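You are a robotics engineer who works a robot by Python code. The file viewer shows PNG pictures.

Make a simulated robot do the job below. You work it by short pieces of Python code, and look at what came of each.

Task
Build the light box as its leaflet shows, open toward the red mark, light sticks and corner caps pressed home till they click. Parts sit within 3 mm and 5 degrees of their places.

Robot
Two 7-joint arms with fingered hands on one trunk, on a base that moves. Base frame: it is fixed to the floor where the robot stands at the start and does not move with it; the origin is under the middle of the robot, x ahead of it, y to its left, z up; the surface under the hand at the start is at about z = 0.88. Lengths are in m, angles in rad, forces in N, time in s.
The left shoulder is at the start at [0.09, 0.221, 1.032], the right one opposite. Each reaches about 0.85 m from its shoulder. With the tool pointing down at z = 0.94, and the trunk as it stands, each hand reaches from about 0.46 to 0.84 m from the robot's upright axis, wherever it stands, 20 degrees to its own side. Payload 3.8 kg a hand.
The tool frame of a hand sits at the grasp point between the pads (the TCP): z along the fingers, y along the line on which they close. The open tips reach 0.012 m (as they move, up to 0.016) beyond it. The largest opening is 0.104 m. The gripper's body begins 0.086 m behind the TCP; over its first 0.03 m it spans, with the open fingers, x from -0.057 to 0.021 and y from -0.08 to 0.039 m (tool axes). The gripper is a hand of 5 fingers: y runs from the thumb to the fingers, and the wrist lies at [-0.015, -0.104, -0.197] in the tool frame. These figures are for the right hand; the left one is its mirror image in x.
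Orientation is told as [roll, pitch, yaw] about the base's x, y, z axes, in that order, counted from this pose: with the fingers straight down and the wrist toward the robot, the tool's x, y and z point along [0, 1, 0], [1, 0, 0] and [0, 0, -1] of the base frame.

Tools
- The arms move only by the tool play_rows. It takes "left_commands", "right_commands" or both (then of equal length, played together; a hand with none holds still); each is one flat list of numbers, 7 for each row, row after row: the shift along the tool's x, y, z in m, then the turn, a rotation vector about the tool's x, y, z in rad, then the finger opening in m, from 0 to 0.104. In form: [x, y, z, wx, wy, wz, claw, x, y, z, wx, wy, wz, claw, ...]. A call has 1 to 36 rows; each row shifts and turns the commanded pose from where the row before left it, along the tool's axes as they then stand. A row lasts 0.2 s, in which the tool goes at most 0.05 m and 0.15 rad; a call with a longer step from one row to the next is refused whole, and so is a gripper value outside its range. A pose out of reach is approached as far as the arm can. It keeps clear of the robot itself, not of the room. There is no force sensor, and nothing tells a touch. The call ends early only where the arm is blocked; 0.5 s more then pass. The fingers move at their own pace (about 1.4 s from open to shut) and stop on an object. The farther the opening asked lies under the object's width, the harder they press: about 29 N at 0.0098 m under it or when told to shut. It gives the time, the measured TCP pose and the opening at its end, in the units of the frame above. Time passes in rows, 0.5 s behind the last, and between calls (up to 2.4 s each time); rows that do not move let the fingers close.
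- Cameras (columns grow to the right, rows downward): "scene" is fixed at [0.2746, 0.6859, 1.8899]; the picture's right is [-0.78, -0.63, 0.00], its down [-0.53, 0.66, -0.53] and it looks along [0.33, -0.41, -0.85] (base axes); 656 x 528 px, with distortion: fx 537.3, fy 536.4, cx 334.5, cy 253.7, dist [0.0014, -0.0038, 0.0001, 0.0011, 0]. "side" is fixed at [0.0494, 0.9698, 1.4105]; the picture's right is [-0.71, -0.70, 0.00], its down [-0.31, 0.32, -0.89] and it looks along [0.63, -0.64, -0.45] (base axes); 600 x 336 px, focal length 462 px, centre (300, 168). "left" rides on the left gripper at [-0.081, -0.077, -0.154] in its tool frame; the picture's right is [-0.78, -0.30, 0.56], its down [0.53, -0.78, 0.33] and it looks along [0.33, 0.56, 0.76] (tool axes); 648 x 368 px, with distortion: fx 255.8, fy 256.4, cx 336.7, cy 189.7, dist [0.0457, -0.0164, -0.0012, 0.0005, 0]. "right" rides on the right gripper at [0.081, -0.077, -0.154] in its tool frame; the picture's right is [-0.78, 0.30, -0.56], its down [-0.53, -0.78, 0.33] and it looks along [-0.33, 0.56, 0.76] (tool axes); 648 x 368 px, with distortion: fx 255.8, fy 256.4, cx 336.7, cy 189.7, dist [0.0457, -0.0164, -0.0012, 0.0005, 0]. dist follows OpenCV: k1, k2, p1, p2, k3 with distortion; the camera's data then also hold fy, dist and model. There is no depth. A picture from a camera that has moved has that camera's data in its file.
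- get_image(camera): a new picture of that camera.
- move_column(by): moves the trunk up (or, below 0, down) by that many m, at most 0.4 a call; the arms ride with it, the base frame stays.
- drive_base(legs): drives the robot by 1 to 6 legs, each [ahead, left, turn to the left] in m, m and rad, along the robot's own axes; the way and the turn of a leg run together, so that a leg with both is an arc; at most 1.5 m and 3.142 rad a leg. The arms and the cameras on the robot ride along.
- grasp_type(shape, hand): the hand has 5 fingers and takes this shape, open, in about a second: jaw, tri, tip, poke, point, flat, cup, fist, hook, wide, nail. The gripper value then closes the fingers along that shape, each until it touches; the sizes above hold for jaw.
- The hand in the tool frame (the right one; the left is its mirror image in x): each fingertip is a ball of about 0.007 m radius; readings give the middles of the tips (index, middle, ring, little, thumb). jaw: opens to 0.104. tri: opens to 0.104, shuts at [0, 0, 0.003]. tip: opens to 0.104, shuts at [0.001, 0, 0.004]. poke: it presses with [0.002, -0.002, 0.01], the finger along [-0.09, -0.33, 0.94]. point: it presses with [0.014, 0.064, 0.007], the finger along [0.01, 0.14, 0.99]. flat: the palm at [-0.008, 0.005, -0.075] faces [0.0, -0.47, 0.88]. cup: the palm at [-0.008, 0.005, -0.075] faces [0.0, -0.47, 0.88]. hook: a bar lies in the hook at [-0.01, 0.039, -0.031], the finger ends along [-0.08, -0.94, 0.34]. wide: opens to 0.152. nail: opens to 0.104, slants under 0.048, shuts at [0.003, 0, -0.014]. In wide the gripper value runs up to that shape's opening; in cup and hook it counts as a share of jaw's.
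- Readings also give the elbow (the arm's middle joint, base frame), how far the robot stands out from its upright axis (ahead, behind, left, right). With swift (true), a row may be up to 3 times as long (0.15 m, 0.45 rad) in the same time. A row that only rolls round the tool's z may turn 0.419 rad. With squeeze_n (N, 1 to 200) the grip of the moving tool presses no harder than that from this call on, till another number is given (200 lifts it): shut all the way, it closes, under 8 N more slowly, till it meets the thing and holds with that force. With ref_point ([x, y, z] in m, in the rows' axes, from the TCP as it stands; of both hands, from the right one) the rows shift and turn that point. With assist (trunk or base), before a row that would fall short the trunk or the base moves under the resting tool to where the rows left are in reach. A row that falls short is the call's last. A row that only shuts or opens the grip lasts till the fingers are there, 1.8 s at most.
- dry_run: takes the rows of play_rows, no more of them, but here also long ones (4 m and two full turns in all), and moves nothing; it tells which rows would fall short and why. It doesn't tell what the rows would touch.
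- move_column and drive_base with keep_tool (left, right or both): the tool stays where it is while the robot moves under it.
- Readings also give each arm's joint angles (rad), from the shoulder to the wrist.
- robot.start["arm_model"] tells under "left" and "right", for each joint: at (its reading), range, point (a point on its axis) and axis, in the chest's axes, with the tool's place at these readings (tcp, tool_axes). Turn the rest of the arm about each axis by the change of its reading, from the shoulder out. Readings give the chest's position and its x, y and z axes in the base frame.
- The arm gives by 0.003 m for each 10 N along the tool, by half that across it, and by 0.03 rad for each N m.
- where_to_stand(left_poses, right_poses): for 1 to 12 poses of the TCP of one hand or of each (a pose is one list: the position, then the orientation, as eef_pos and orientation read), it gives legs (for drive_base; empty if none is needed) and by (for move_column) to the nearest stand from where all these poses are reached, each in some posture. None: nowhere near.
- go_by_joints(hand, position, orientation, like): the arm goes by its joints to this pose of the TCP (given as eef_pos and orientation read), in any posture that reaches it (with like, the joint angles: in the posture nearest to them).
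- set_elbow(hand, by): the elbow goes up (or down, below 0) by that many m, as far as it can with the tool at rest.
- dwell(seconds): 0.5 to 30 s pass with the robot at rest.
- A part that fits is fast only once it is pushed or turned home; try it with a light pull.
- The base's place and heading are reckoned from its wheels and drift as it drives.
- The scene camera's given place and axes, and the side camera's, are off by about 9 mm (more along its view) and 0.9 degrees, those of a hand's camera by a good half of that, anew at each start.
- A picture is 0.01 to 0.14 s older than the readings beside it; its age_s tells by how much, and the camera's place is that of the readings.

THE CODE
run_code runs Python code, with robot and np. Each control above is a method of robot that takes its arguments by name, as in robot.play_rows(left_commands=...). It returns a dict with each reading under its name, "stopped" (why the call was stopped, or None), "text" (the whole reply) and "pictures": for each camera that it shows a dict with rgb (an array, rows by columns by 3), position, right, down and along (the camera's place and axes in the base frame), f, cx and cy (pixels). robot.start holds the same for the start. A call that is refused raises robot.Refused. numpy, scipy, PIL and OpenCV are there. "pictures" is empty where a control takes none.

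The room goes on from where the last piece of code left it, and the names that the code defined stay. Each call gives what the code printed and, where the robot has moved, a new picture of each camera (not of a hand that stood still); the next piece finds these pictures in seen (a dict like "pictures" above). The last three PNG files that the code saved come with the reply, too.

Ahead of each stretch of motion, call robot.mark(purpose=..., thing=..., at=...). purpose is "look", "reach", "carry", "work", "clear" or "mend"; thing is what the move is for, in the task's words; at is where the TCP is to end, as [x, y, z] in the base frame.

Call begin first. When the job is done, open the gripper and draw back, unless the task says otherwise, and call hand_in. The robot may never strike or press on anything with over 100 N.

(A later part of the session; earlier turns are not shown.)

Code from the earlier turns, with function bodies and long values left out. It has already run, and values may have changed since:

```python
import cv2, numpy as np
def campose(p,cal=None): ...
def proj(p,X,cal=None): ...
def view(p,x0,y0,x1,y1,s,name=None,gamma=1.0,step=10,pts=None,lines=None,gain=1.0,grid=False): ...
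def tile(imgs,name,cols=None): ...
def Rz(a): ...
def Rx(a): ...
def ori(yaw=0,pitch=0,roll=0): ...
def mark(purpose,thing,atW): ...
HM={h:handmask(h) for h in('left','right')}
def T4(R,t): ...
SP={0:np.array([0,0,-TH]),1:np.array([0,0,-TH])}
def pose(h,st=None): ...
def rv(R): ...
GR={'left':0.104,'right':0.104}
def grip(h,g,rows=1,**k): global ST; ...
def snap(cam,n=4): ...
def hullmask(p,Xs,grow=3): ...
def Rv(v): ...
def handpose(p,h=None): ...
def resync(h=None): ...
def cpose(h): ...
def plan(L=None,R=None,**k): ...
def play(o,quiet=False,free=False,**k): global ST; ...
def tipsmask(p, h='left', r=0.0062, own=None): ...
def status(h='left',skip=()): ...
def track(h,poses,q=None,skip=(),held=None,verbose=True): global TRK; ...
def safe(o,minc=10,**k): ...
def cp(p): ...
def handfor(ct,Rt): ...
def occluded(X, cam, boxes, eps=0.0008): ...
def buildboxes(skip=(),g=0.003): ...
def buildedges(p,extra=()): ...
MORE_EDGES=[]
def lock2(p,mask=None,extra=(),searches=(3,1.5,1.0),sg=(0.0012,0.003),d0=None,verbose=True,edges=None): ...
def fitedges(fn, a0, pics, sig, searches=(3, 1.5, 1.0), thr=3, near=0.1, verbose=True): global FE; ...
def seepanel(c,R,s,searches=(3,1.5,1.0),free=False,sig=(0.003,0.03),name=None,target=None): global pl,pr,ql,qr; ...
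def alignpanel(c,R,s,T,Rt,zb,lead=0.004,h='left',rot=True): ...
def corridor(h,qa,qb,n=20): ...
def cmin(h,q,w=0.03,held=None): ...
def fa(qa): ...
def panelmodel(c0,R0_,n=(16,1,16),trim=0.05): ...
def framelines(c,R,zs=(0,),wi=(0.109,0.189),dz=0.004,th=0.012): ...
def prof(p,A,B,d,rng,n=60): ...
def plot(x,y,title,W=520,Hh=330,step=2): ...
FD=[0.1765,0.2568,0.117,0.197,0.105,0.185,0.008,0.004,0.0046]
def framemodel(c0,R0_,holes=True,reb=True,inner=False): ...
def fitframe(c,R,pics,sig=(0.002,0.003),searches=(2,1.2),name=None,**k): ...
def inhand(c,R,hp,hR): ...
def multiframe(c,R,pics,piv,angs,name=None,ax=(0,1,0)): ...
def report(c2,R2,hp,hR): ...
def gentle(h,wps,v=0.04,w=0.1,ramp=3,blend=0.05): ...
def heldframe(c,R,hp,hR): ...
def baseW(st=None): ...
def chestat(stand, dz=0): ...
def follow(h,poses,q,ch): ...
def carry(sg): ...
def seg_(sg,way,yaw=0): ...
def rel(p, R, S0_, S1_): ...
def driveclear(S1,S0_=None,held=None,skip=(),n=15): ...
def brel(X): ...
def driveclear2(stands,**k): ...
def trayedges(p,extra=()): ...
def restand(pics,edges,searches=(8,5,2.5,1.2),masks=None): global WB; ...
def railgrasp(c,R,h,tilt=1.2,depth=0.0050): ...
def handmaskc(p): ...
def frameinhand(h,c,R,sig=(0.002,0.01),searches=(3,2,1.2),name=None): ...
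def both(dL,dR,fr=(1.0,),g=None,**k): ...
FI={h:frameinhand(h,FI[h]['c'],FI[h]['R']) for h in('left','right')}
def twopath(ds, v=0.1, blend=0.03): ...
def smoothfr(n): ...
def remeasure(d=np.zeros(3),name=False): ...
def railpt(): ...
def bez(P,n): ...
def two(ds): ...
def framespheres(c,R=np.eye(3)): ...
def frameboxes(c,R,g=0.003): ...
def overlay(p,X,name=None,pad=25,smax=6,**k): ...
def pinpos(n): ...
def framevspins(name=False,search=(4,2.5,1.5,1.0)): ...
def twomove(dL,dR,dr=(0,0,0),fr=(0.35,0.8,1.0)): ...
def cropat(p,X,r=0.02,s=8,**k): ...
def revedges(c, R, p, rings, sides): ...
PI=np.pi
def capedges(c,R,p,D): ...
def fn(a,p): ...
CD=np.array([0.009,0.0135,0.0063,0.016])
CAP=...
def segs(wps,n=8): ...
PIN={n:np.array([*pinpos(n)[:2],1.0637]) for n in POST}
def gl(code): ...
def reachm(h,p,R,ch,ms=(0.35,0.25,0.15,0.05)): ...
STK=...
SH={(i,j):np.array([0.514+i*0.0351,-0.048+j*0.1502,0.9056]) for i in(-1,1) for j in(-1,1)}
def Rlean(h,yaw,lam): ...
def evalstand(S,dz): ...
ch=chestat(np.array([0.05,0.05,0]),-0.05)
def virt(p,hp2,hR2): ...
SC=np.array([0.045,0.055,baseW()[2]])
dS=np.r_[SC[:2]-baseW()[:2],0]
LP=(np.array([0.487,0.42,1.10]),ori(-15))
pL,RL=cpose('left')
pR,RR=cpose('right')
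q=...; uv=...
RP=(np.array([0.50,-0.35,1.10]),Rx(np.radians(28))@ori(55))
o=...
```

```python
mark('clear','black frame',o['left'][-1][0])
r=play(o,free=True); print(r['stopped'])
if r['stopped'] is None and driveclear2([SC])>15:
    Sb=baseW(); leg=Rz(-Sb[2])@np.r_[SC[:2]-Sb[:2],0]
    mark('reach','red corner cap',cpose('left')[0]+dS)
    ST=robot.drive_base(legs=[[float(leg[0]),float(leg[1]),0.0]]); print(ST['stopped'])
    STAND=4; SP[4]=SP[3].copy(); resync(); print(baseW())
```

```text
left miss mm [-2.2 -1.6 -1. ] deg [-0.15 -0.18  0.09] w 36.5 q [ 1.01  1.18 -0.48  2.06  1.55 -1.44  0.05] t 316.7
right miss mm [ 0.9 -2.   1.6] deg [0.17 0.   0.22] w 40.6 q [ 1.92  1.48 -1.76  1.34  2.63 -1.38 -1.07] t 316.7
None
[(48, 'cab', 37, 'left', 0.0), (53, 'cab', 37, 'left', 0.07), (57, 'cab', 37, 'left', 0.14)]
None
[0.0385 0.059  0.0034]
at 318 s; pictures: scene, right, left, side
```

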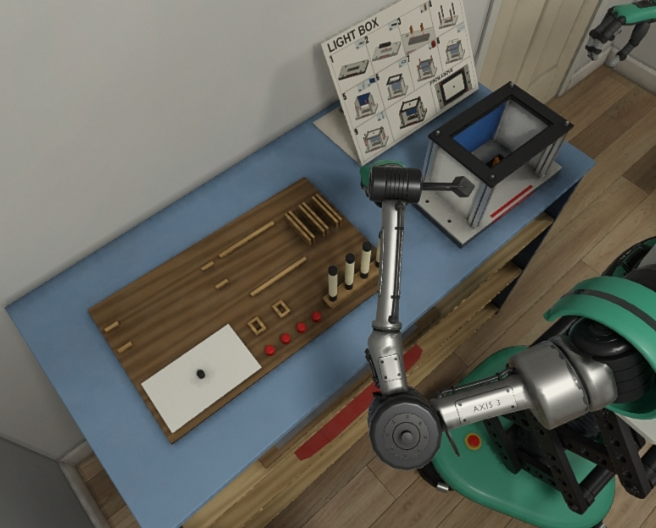

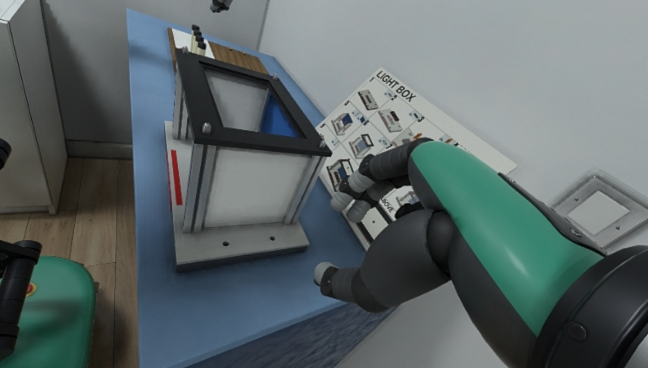

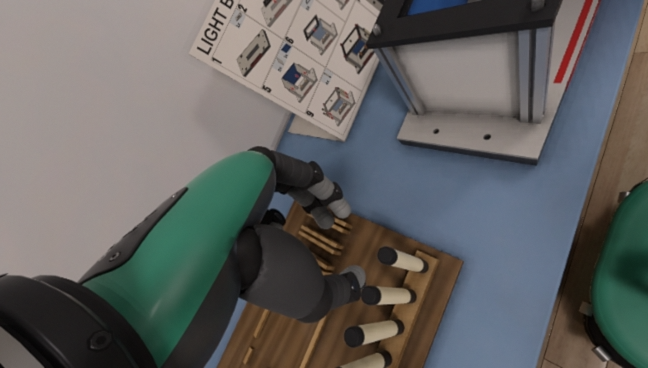

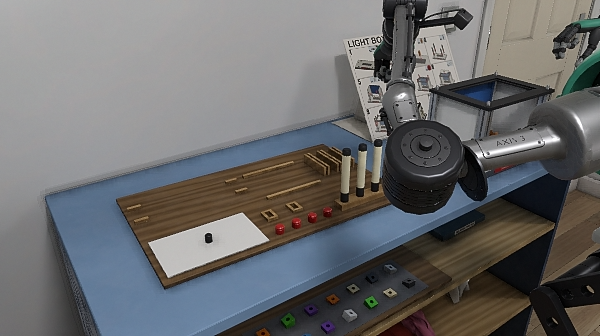

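```python
pics=[snap('left',5),snap('right',5)]
for p in pics: p['mask']=handmaskc(p)
restand(pics,lambda p:buildedges(p),searches=(5,3,2,1.2),masks=[p['mask'] for p in pics])
for p in pics:
    X,T=buildedges(p); overlay(p,X,'o_%s.png'%p['cam'])
P4={p['cam']:p for p in pics}
c_,R_=fitframe(np.array([0.5143,-0.0478,1.0637]),Rz(0.004),pics,sig=(0.002,0.01),name='fr.png'); print(np.round(c_*1000,1),np.round(np.degrees(rv(R_)),2))
```

```text
stand change [ 1.2 -0.4  0.4] noise [-0.3 -0.3  0.  -0.7 -0.   0.3  0.3  0.3  4.4 -0.9 -0.6 -2. ] n [133, 165] med [0.11, 0.18]
fit [ 515.7  -48.1 1064.7   -3.7   -5.5    7.8  176.5  256.8  117.   197.   105.   185.     8.     4.     4.6] sd [0.1 0.2 0.1 1.3 1.5 1.1 0.  0.  0.  0.  0.  0.  0.  0.  0. ] n [49, 169] med [0.61, 0.56]
[ 515.7  -48.1 1064.7] [-0.21 -0.32  0.68]
at 318 s; pictures: o_left.png, o_right.png, fr.png
```

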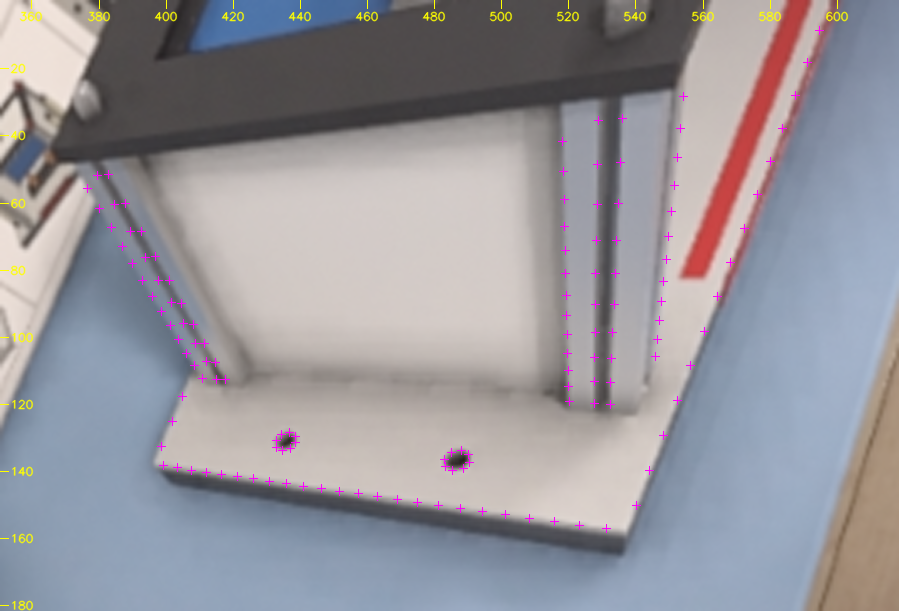

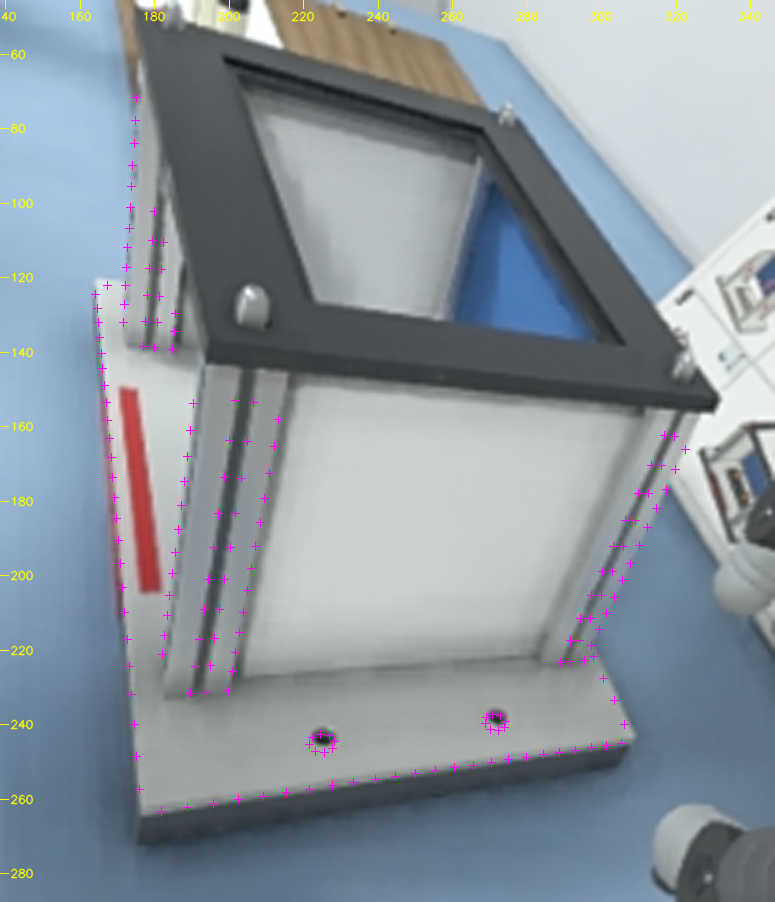

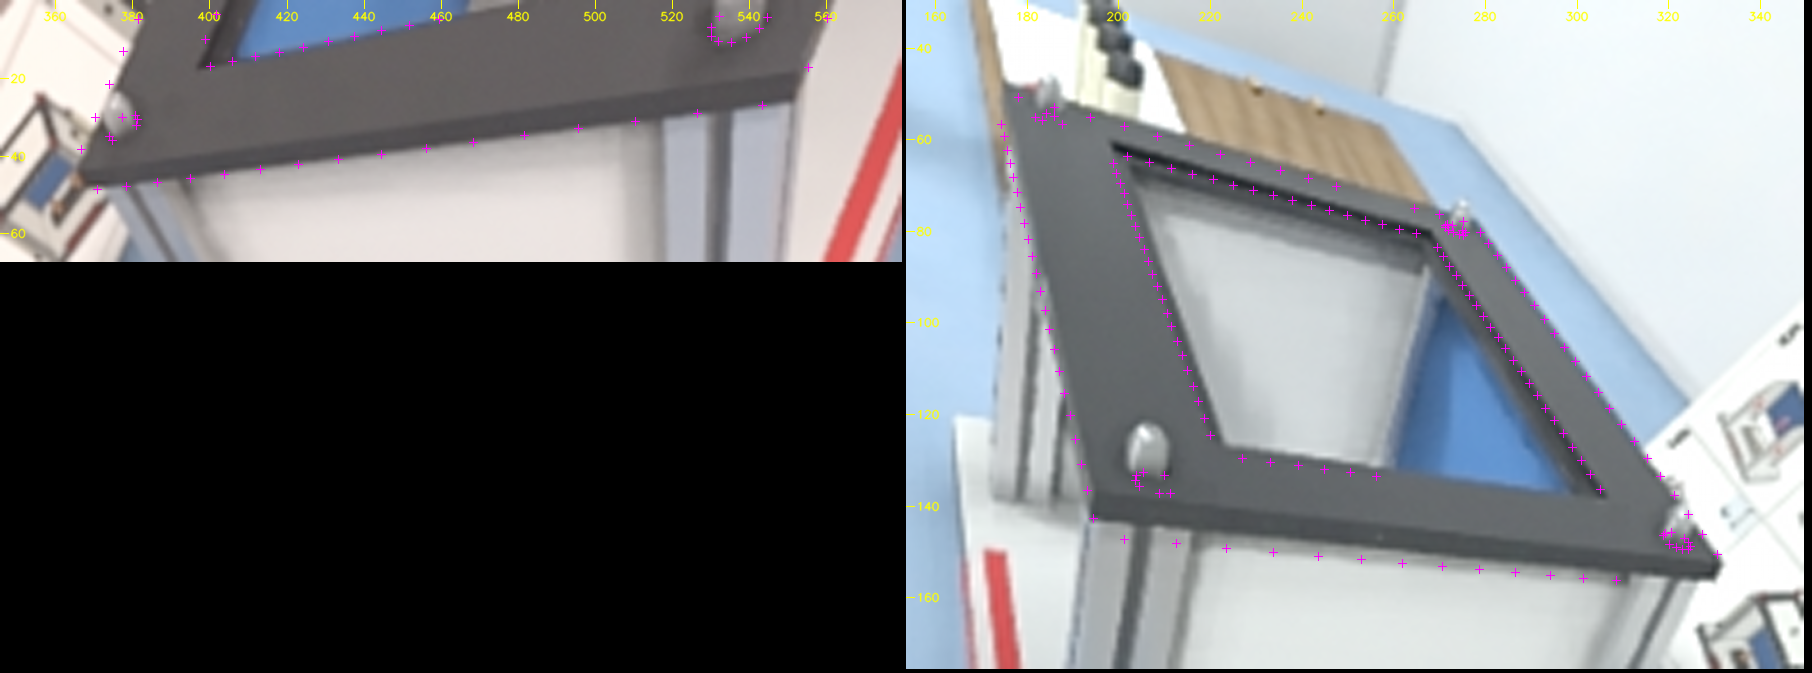

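```python
cFr=np.array([0.5143,-0.0478,1.0637]); RFr=Rz(0.004)
def frame_edges(p,extra=()):
    X,T=framemodel(cFr,RFr,holes=False,reb=False,inner=True)(np.array([*cFr,0,0,0,*FD]),p)
    B=[(PIN[n]+[0,0,0.009],np.eye(3),np.array([0.022,0.022,0.018])) for n in PIN]+list(extra)
    k=~occluded(X,campose(p)[1],B); return X[k],T[k]
MORE_EDGES[:]=[frame_edges]
pics=[snap('left',5),snap('right',5)]
for p in pics: p['mask']=handmaskc(p)
restand(pics,lambda p:buildedges(p),searches=(3,2,1.2),masks=[p['mask'] for p in pics])
for p in pics:
    X,T=buildedges(p); overlay(p,X,'o_%s.png'%p['cam'])
P4={p['cam']:p for p in pics}
c_,R_=fitframe(cFr,RFr,pics,sig=(0.002,0.01),holes=False,reb=False,inner=True); print(np.round(c_*1000,1),np.round(np.degrees(rv(R_)),2))
```

```text
stand change [-0.1  0.1  0. ] noise [-0.2 -0.1 -0.5 -1.9 -0.2  0.2  0.2  0.1 -0.4 -0.5 -2.3 -1.8] n [163, 290] med [0.12, 0.16]
fit [ 514.3  -47.8 1063.7    0.1   -0.6   -0.7  176.5  256.8  117.   197.   105.   185.     8.     4.     4.6] sd [0.1 0.1 0.1 1.1 1.2 1.  0.  0.  0.  0.  0.  0.  0.  0.  0. ] n [35, 137] med [0.11, 0.15]
[ 514.3  -47.8 1063.7] [ 0.01 -0.04  0.19]
at 318 s; pictures: o_left.png, o_right.png
```

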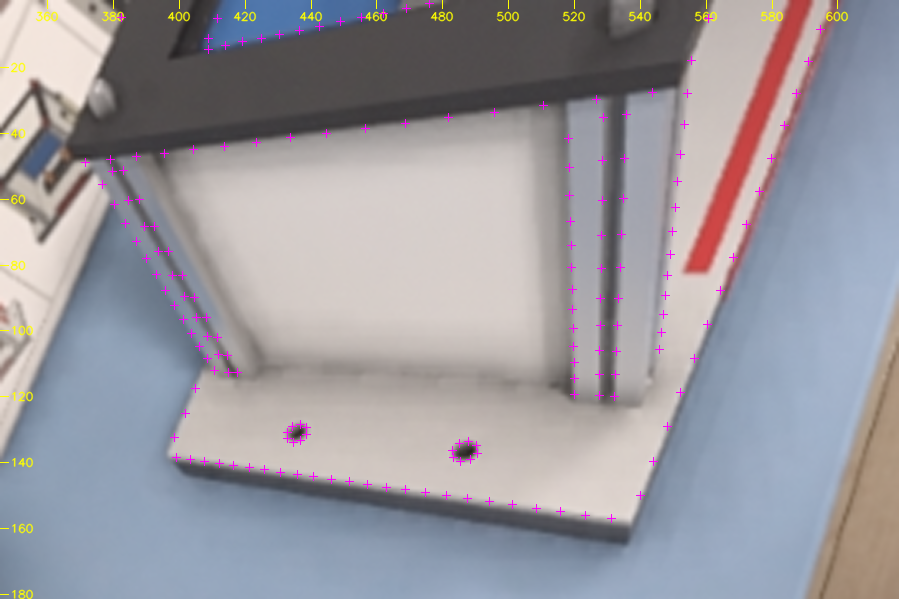

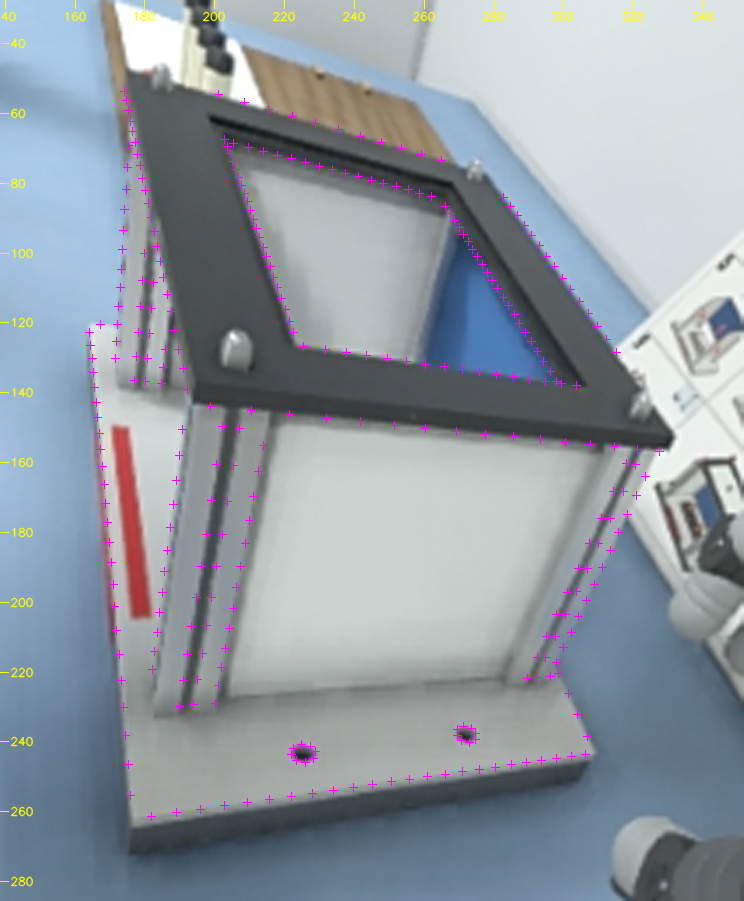

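```python
YP=-25
def capgrasp(cb,yaw):
    R=ori(yaw); return cb+[0,0,0.015]-R@[0,0.0015,0],R
pg,Rg=capgrasp(CAP[0],YP)
o=plan(L=[(np.array([pg[0],pg[1]+0.008,1.07]),Rg,0.03),(pg+[0,0,0.025],Rg,0.03)],blend=0.05)
print([np.round(a[0]*1000).tolist() for a in o['left']])
ok=safe(o,8,skip=('caps',))
track('left',[(pg,Rg,0.03)],skip=('caps','tray','table'))
```

```text
[[491.0, 317.0, 1104.0], [489.0, 357.0, 1096.0], [488.0, 398.0, 1087.0], [487.0, 437.0, 1078.0], [486.0, 464.0, 1060.0], [485.0, 476.0, 1030.0], [485.0, 476.0, 990.0], [485.0, 473.0, 949.0], [485.0, 472.0, 928.0]]
left n 9 bad [] margin 0.46 end q [ 0.55  1.72 -0.76  1.9   1.81 -0.63 -0.33] elbow [0.09 0.57 1.23] zmin 1.15 clear [(9, 'st1', 7, 8), (10, 'st1', 7, 7), (13, 'st1', 8, 6)]
dry 9 rows: every row is in reach
left n 1 bad [] margin 0.63 end q [ 0.4   1.7  -0.67  1.88  1.8  -0.56 -0.34] elbow [0.09 0.57 1.22] zmin 1.22 clear [(9, 'st1', 7, 0)]
at 318 s; pictures: scene, side
```

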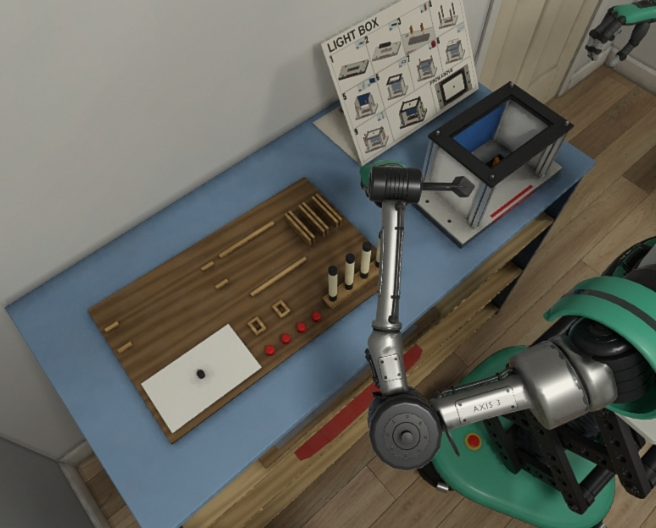

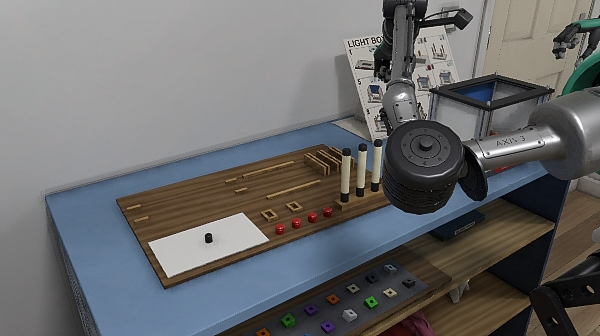

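```python
YP=-20
pg,Rg=capgrasp(CAP[1],YP)
o=plan(L=[(np.array([pg[0],pg[1]+0.004,1.08]),Rg,0.03),(pg+[0,0,0.025],Rg,0.03)],blend=0.06)
if safe(o,12,skip=('caps',)):
    mark('reach','red corner cap',pg); r=play(o,free=True)
def tipsW(p,h='left',idx=(0,1,4)):
    hp,hR=handpose(p); return np.array(ST[h+'_fingertips'])[list(idx)]@hR.T+hp
p=snap('left',5); p['mask']=handmaskc(p)
E=[capedges(CAP[i],np.eye(3),p,CD)[0] for i in CAP]
view(p,270,150,450,340,5,'l.png',gamma=0.7,gain=1.3,pts=list(np.vstack(E)))
status()
```

```text
left n 10 bad [] margin 0.46 end q [ 0.6   1.75 -0.82  1.83  1.87 -0.61 -0.35] elbow [0.08 0.57 1.23] zmin 1.15 clear [(30, 'tray', 10, 9), (49, 'st1', 8, 8), (51, 'st1', 8, 7)]
dry 10 rows: every row is in reach
left miss mm [ 3.  -2.2  2.1] deg [ 0.01 -0.13 -0.18] w 30.6 q [ 0.62  1.74 -0.84  1.83  1.86 -0.62 -0.35] t 320.8
elbow [0.081 0.571 1.233] q [ 0.62  1.74 -0.84  1.83  1.86 -0.62 -0.35] clear [(17, 'caps', 30), (32, 'tray', 30), (39, 'table', 30), (47, 'st1', 7)]
at 321 s; pictures: scene, left, side, l.png
```

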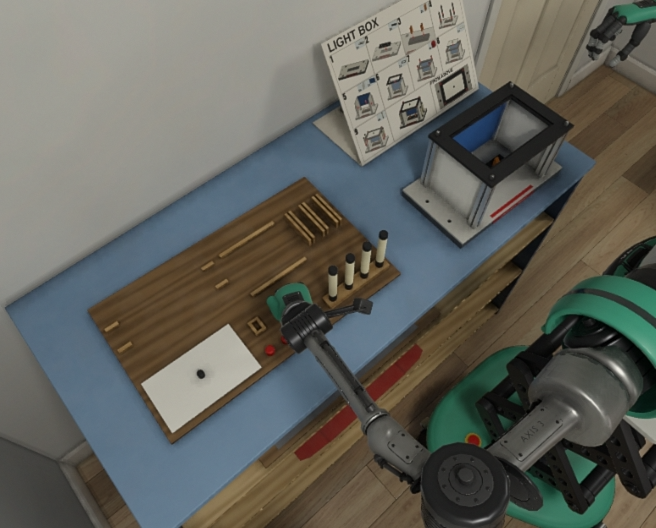

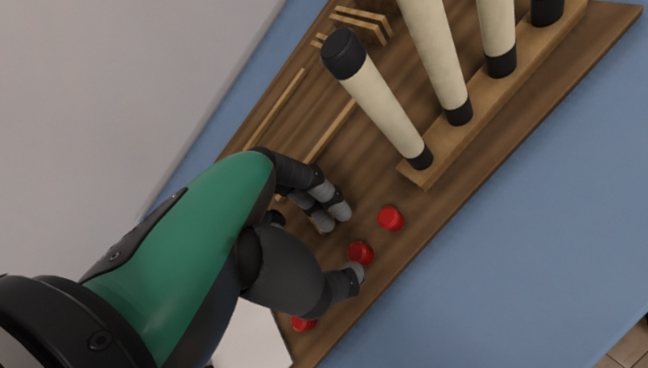

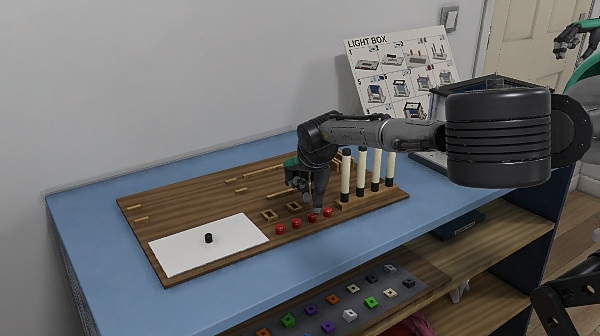

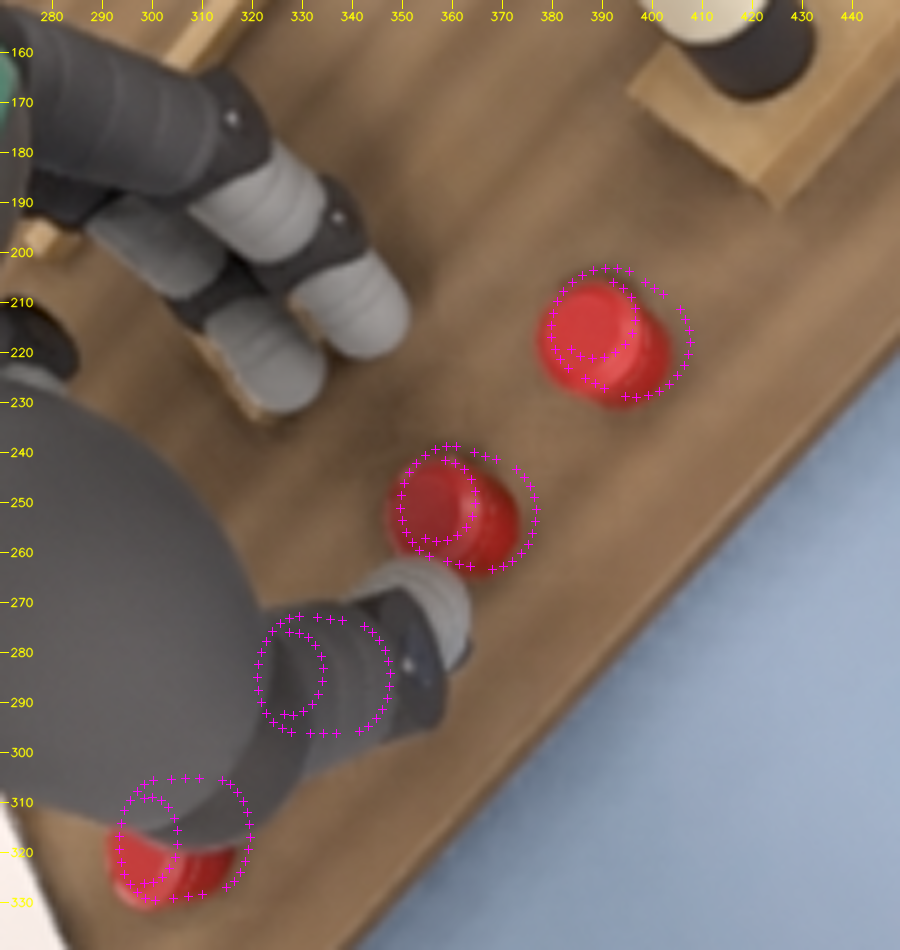

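```python
def fitcaps(p,ids,d0=np.zeros(3),sz=0.0008,searches=(5,3,1.5,1.0),name=None):
    def fn(a,p):
        E=[capedges(CAP[i]+a[:3],np.eye(3),p,CD) for i in ids]
        return np.vstack([e[0] for e in E]),np.vstack([e[1] for e in E])
    best=None
    for dx in(-0.002,0,0.002):
        for dy in(-0.002,0,0.002):
            a=fitedges(fn,d0+[dx,dy,0],[p],[0.004,0.004,sz],searches=searches[1:],verbose=False)
            if best is None or FE['score']>best[0]: best=(FE['score'],a)
    a=fitedges(fn,np.r_[best[1][:2],d0[2]] if False else best[1],[p],[0.004,0.004,sz],searches=(1.5,1.0))
    if name: X=fn(a,p)[0]; overlay(p,X,name,smax=7)
    return a
dC=fitcaps(p,(0,1,3),np.array([0,0.003,0]),name='l.png')
hp,hR=handpose(p); print(np.round(hp*1000,1),np.round(cpose('left')[0]*1000,1))
```

```text
fit [ 1.3  3.5 -1.2] sd [0.2 0.1 0.4] n [48] med [0.28]
[488.5 508.8 928.8] [486.1 509.9 928.5]
at 321 s; pictures: l.png
```

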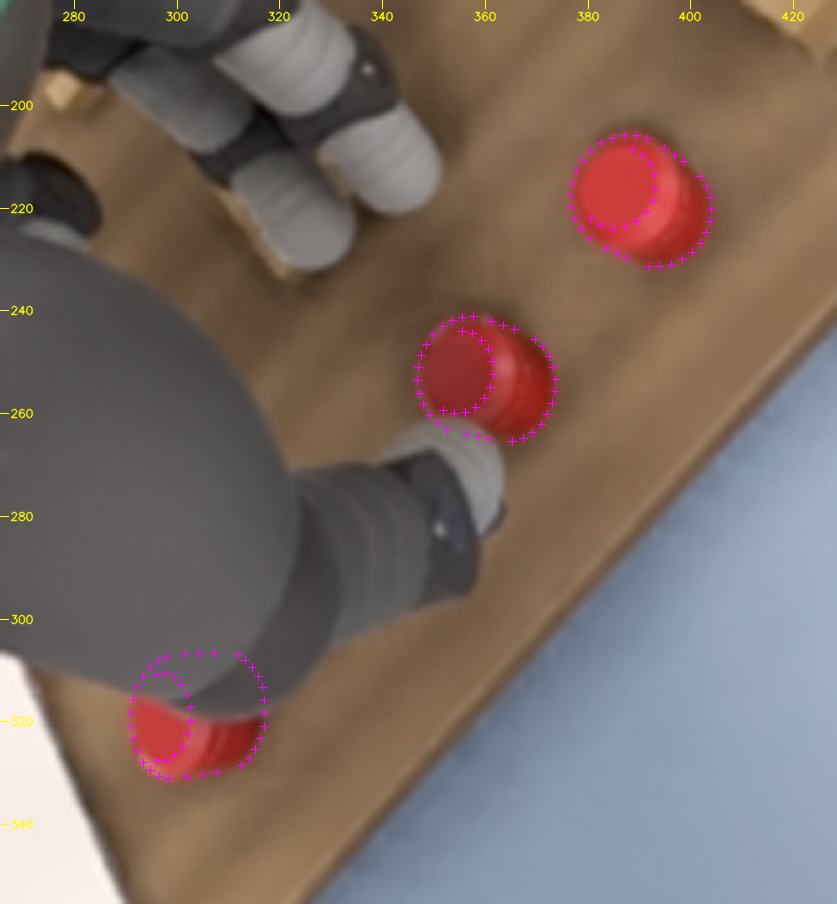

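```python
def descend(h,d,fl=(0.5,0.9,1.0,1.0),fz=(0.2,0.55,0.87,1.0),g=None,**k):
    p,R=cpose(h); d=np.array(d)
    return play({h:[(p+d*[a,a,b],R,GR[h] if g is None else g) for a,b in zip(fl,fz)]},**k)
dC2=fitcaps(p,(0,1,3),np.array([0.001,0.003,-0.0005]),sz=0.0004)
pg,Rg=capgrasp(CAP[1]+dC2,YP); d=pg-hp; print(np.round(d*1000,1))
r=descend('left',d)
p=snap('left',5); p['mask']=handmaskc(p); dC3=fitcaps(p,(0,1,3),dC2,sz=0.0006,name='l.png')
hp,hR=handpose(p); print('cap base in tool',np.round((CAP[1]+dC3-hp)@hR*1000,1)); print(np.round(np.array(ST['left_fingertips'])[[0,1,4]]*1000,1).tolist())
```

```text
fit [ 1.2  3.4 -0.9] sd [0.2 0.1 0.3] n [48] med [0.25]
[ -2.    5.  -26.7]
left miss mm [ 0.6 -2.1 -0.1] deg [ 0.01 -0.1  -0.13] w 30.6 q [ 0.59  1.71 -0.88  1.8   1.86 -0.56 -0.4 ] t 322.0
fit [-1.2  3.3 -1.4] sd [0.1 0.1 0.2] n [66] med [0.19]
cap base in tool [-0.2  2.6 14.6]
[[-8.7, 21.8, 4.9], [9.4, 22.4, 5.0], [-0.6, -23.2, 2.7]]
at 322 s; pictures: scene, left, side, l.png
```

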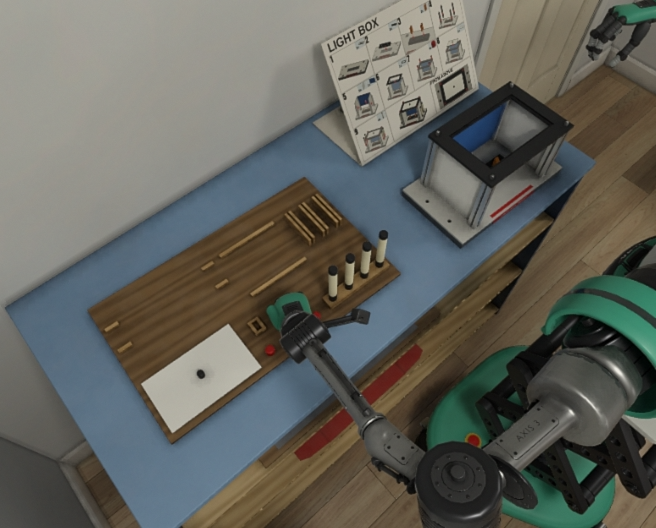

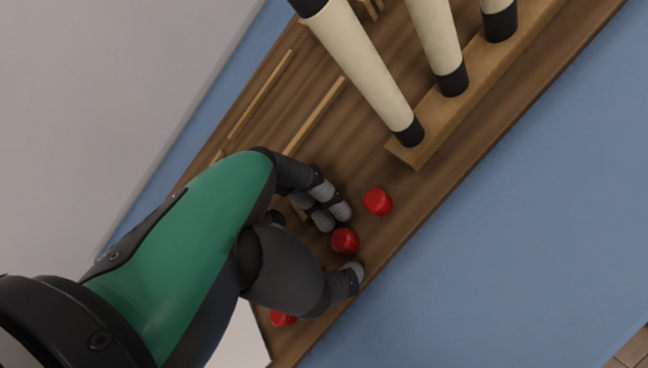

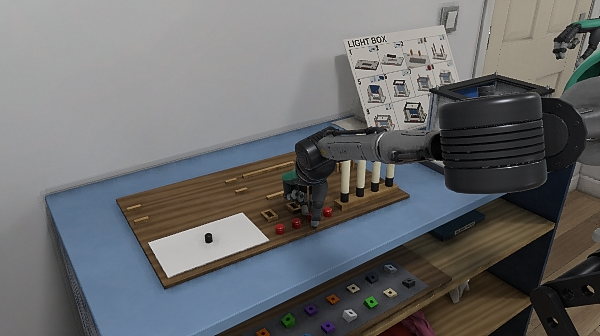

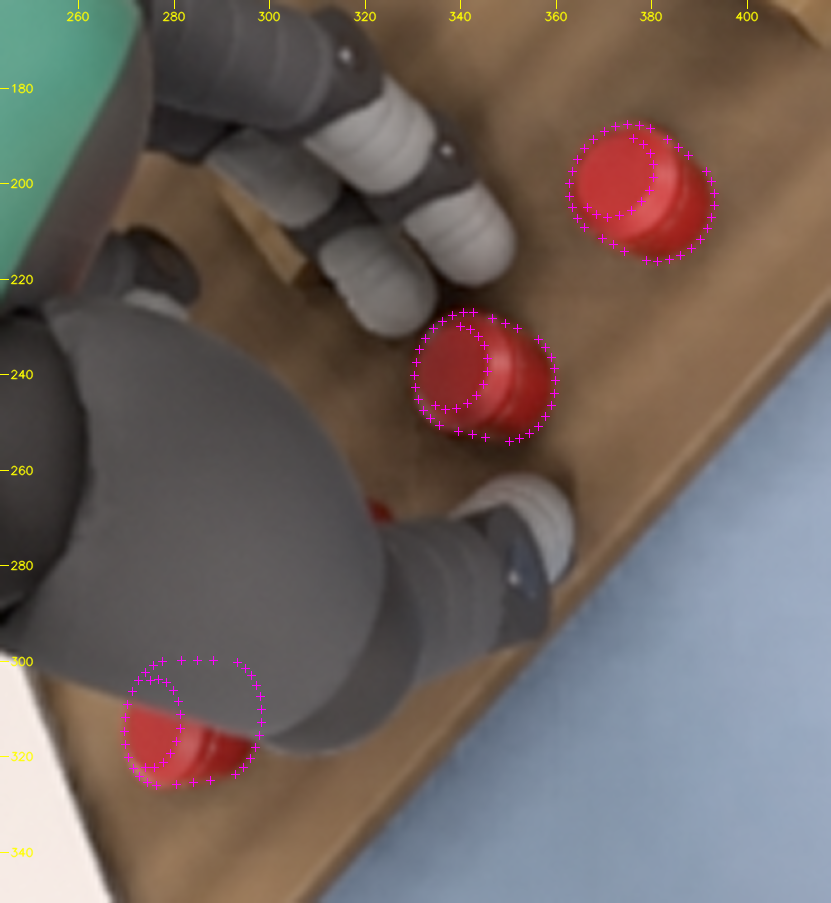

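```python
grip('left',0.0,squeeze_n=10)
p=snap('left',5); p['mask']=HM['left']|hullmask(p,tipsmask(p,h='left',r=0.0075),0) if False else None
view(p,290,190,400,300,8,'l.png',gamma=0.7,gain=1.3)
```

```text
grip 0.0112 [[-0.0093, 0.0137, 0.0044], [0.0079, 0.0109, 0.0044], [0.0251, -0.0078, -0.057], [0.0361, -0.0076, -0.065], [0.0003, -0.0121, 0.0026]] None
at 323 s; pictures: scene, left, side, l.png
```

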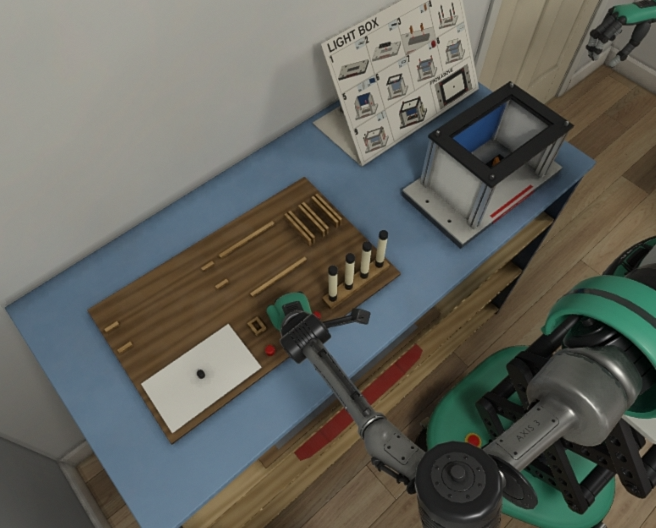

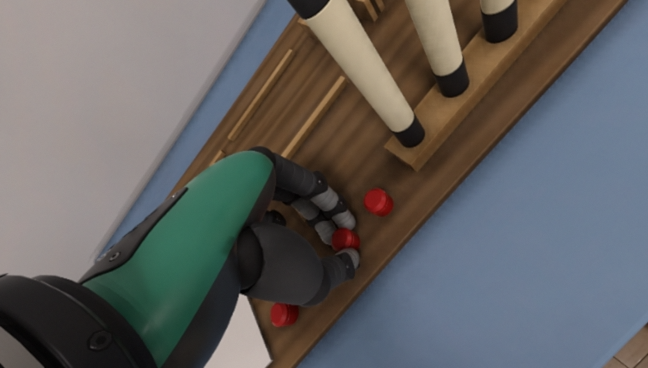

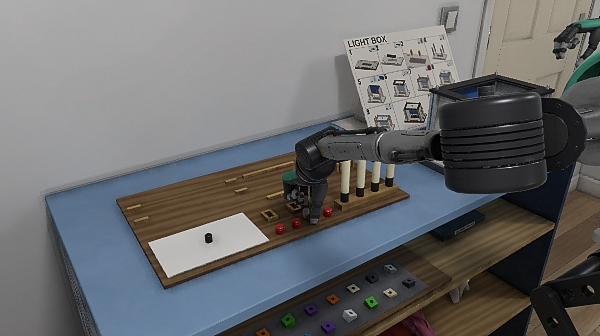

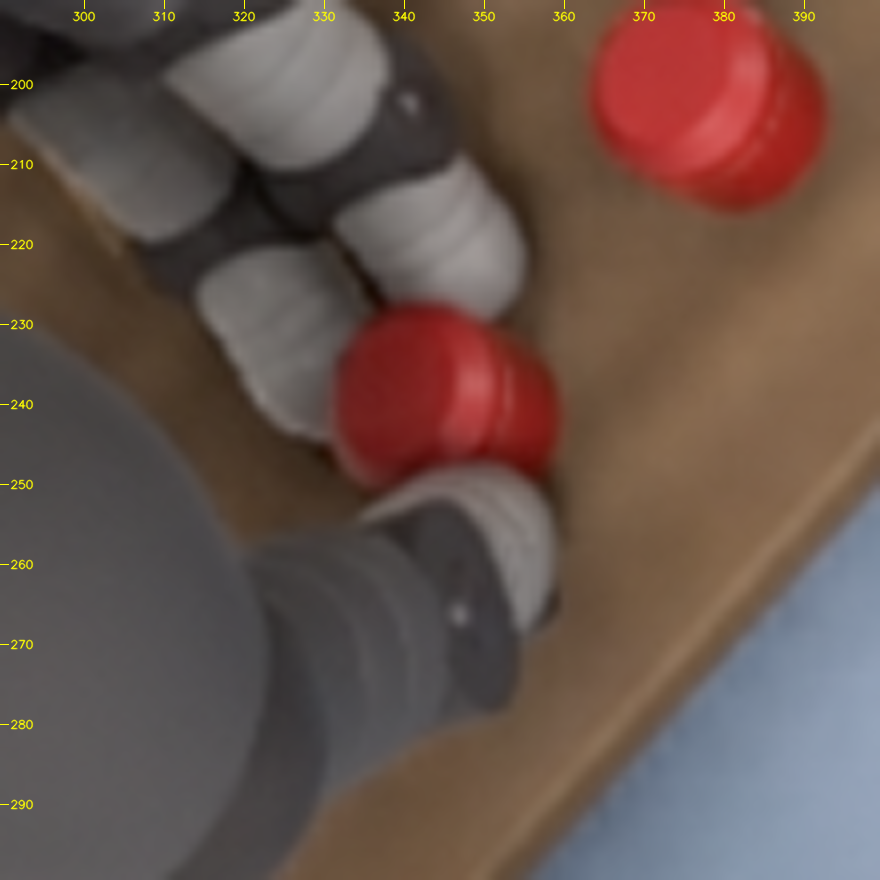

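```python
def thumbmask(p):
    # own hand, with the thumb tip as it now stands
    h=p['cam']; hp,hR=handpose(p); t=np.array(ST[h+'_fingertips'])[4]; m=np.zeros((368,648),np.uint8)
    for c,r in((t,0.0078),(t+[0,-0.006,-0.012],0.0095),(t+[0,-0.012,-0.026],0.012),(t+[0,-0.02,-0.05],0.018)):
        X=hp+hR@c; uv=proj(p,np.array([X]))[0]; rr=r/np.linalg.norm(campose(p)[1]-X)*256*1.05; cv2.circle(m,(int(round(uv[0]*16)),int(round(uv[1]*16))),int(rr*16),1,-1,shift=4)
    return m>0
def fitcap(cb,R,pics,sig=(0.0015,0.03),searches=(2.5,1.5,1.0),name=None,verbose=True):
    def fn(a,p): return capedges(a[:3],Rv(np.r_[a[3:5],0])@R,p,CD)
    s=[sig[0]]*3 if np.isscalar(sig[0]) else list(sig[0])
    a=fitedges(fn,[*cb,0,0],pics,s+[sig[1]]*2,searches=searches,verbose=verbose)
    if name:
        ims=[]
        for q,(p_,I,U,N) in zip(pics,FE['ob']):
            X=fn(a,q)[0][I]; uv=proj(q,np.array([a[:3]]))[0]; w=0.024/np.linalg.norm(campose(q)[1]-a[:3])*(256 if q['cam'] in('left','right') else 500)
            ims.append(view(q,uv[0]-w,uv[1]-w,uv[0]+w,uv[1]+w,300/w,gamma=0.7,gain=1.3,pts=list(X)))
        tile(ims,name)
    return a[:3],Rv(np.r_[a[3:5],0])@R
p['mask']=thumbmask(p); cb,Rb=fitcap(CAP[1]+dC3,np.eye(3),[p],sig=((0.001,0.001,0.0003),0.003),name='l.png')
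hp,hR=handpose(p); HC=(hR.T@(cb-hp),hR.T@Rb); print(np.round(HC[0]*1000,1),np.round(HC[1][:,2],3))
def handforcap(cb,yaw,HC):
    R=ori(yaw); z=R@HC[1][:,2]; R=Rv(np.cross(z,[0,0,1]))@R; return cb-R@HC[0],R
ph,Rh=handforcap(PIN['NL']+[0,0,0.020],-45,HC); pc_,Rc_=cpose('left')
o=plan(L=[(np.array([pc_[0],pc_[1]+0.003,1.10]),Rc_,0.0),(np.array([ph[0]+0.01,ph[1]+0.10,1.125]),Rh,0.0),(ph+[0,0,0.02],Rh,0.0),(ph,Rh,0.0)],blend=0.06)
print([np.round(a[0]*1000).tolist() for a in o['left']])
held=[[*HC[0]-[0,0,0.008],0.012]]
ok=safe(o,8,skip=('caps','tray','table'),held=held)
```

```text
fit [485.6 513.  886.7   0.6  -0.4] sd [0.2 0.1 0.3 3.  3. ] n [29] med [0.33]
[-0.4  2.7 14.7] [ 0.     0.001 -1.   ]
[[484.0, 515.0, 923.0], [484.0, 516.0, 965.0], [484.0, 516.0, 1007.0], [484.0, 516.0, 1047.0], [483.0, 505.0, 1078.0], [480.0, 481.0, 1098.0], [476.0, 444.0, 1105.0], [472.0, 403.0, 1108.0], [468.0, 361.0, 1111.0], [463.0, 320.0, 1114.0], [459.0, 278.0, 1117.0], [454.0, 237.0, 1120.0], [450.0, 195.0, 1122.0], [446.0, 153.0, 1123.0], [442.0, 114.0, 1119.0], [438.0, 76.0, 1113.0], [437.0, 69.0, 1098.0]]
left n 17 bad [] margin 0.28 end q [ 1.23  0.57 -0.82  2.2   1.15 -1.65  0.56] elbow [0.32 0.42 1.11] zmin 1.11 clear [(5, 'pNL', 0, 16, 'held'), (13, 'pNL', 30, 16), (20, 'pNL', 0, 15, 'held')]
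NOT CLEAR
at 323 s; pictures: l.png
```

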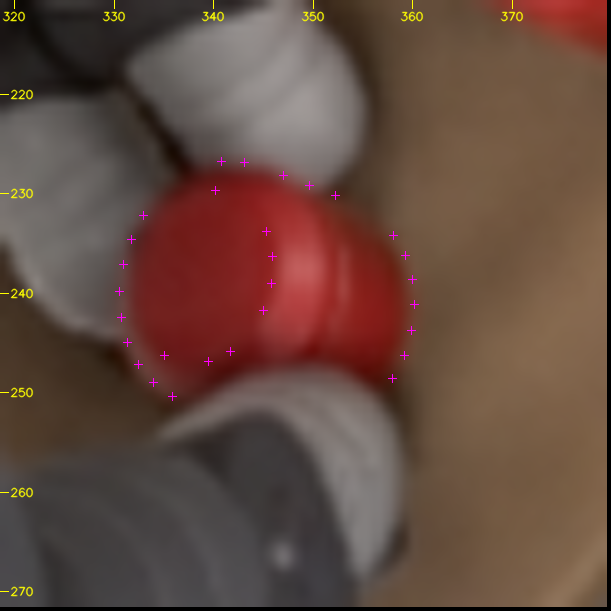

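```python
PCAP=p
mark('carry','red corner cap',ph-[0,0,0.02]); r=play(o,free=True); print(r['stopped'])
def leftcapmask(p):
    return handmaskc(p)
def lookcap(n,name='c.png',sig=(0.0015,0.03)):
    pl_=snap('left',5); pr_=snap('right',5)
    hp,hR=handpose(pl_); cb0=hp+hR@HC[0]; Rb0=hR@HC[1]; ex_=[(cb0+[0,0,0.008],np.eye(3),np.array([0.024,0.024,0.02]))]
    ql_=lock2(pl_,handmaskc(pl_),ex_,searches=(3,2,1.2)); qr_=lock2(pr_,handmaskc(pr_),ex_,searches=(3,2,1.2))
    hp,hR=handpose(ql_); cb0=hp+hR@HC[0]; Rb0=hR@HC[1]
    ql_['mask']=thumbmask(ql_); qr_['mask']=None
    ims=[]
    for q in(ql_,qr_):
        uv=proj(q,np.array([cb0]))[0]; w=0.03/np.linalg.norm(campose(q)[1]-cb0)*256
        pin=revedges(PIN[n],np.eye(3),q,[(0.004,0,-1.5,1.5,5),(0.002,0.0105,0,2*PI,6)],[])[0]
        ims.append(view(q,uv[0]-w,uv[1]-w,uv[0]+w,uv[1]+w,350/w,gamma=0.7,gain=1.3,pts=list(capedges(cb0,Rb0,q,CD)[0])+list(pin)))
    tile(ims,name); print('cap base - pin (from held pose)',np.round((cb0-PIN[n])*1000,1),'tilt',np.round(np.degrees(Rb0[:2,2]),1))
    return ql_,qr_,cb0,Rb0
qL,qR,cb,Rb=lookcap('NL')
```

```text
left miss mm [-1.1 -2.1 -1.3] deg [ 0.29 -0.02  0.3 ] w 11.1 q [ 1.26  0.57 -0.85  2.2   1.16 -1.64  0.58] t 327.5
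None
left lock n 197 / 285 med 0.25 d [-1.3  0.  -0.3  0.2  0.7 -2.5]
right lock n 297 / 313 med 0.16 d [-0.7 -0.7 -1.6  0.3 -1.   0.1]
cap base - pin (from held pose) [-1.1 -2.7 18.9] tilt [ 0.  -0.4]
at 327 s; pictures: scene, left, side, c.png
```

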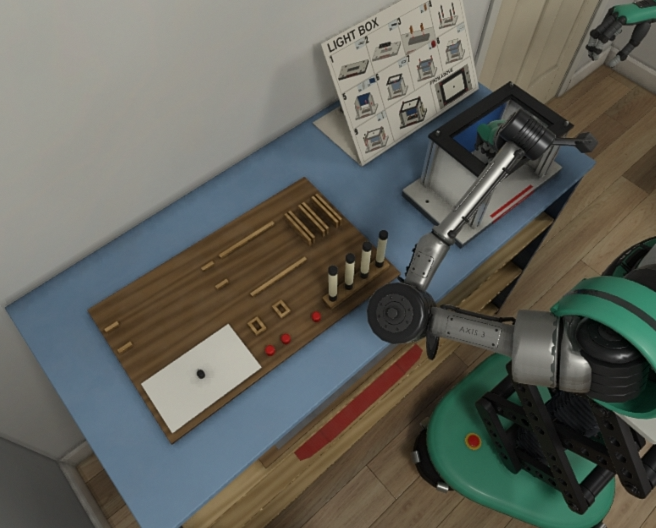

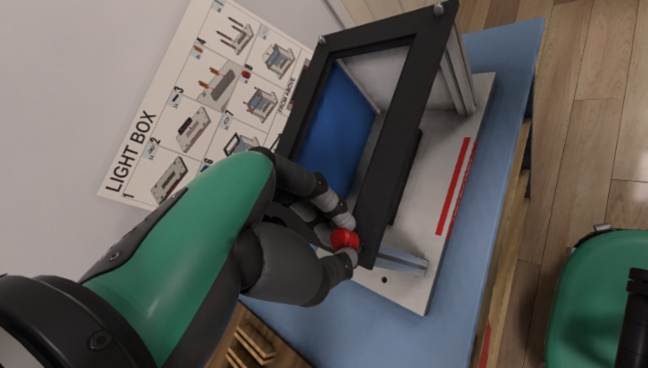

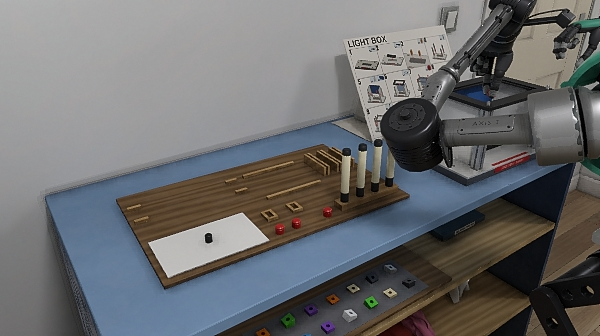

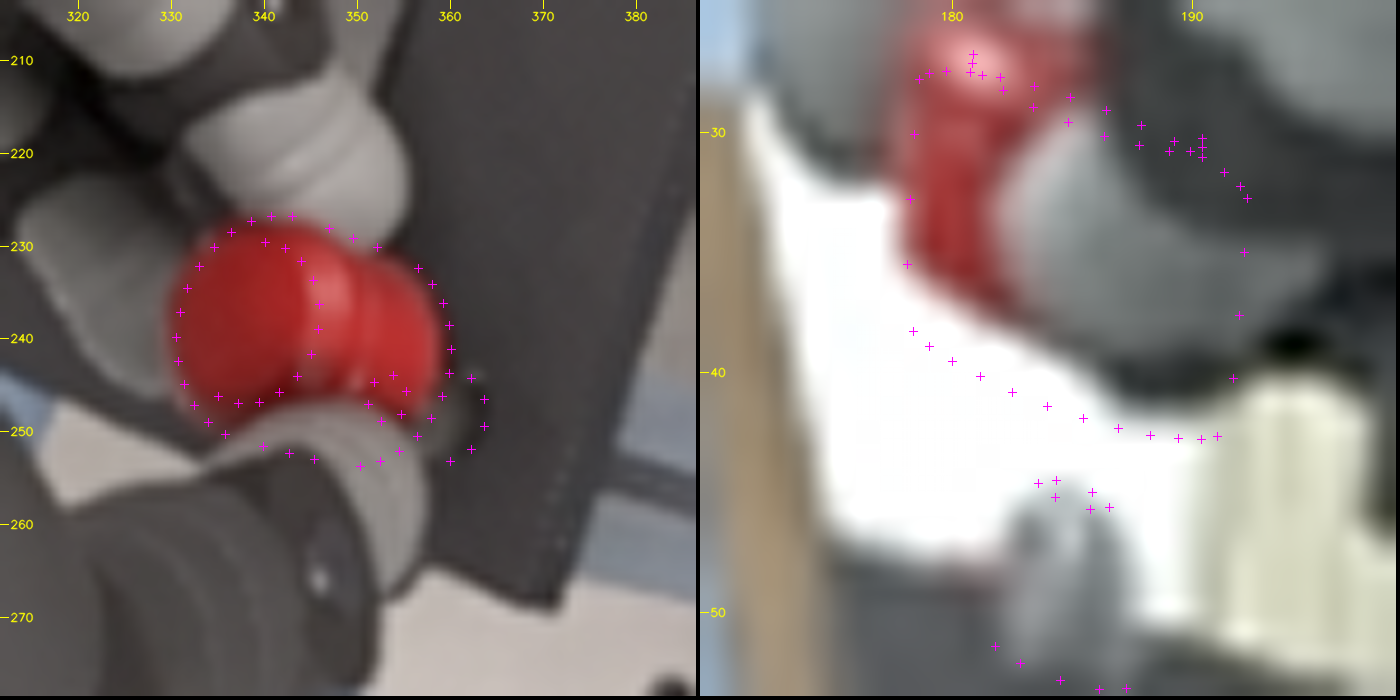

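```python
view(qL,270,0,500,320,3.5,'l.png',gamma=0.7,gain=1.3,pts=list(qL['lk']))
view(qR,150,10,340,280,4,'r.png',gamma=0.7,gain=1.3,pts=list(qR['lk']))
print(np.round(handpose(qL)[0]*1000,1),np.round(pose('left')[0]*1000,1),np.round(cpose('left')[0]*1000,1))
```

```text
[ 436.2   66.5 1097.3] [ 436.2   67.3 1097.1] [ 437.    68.8 1098.1]
at 327 s; pictures: l.png, r.png
```

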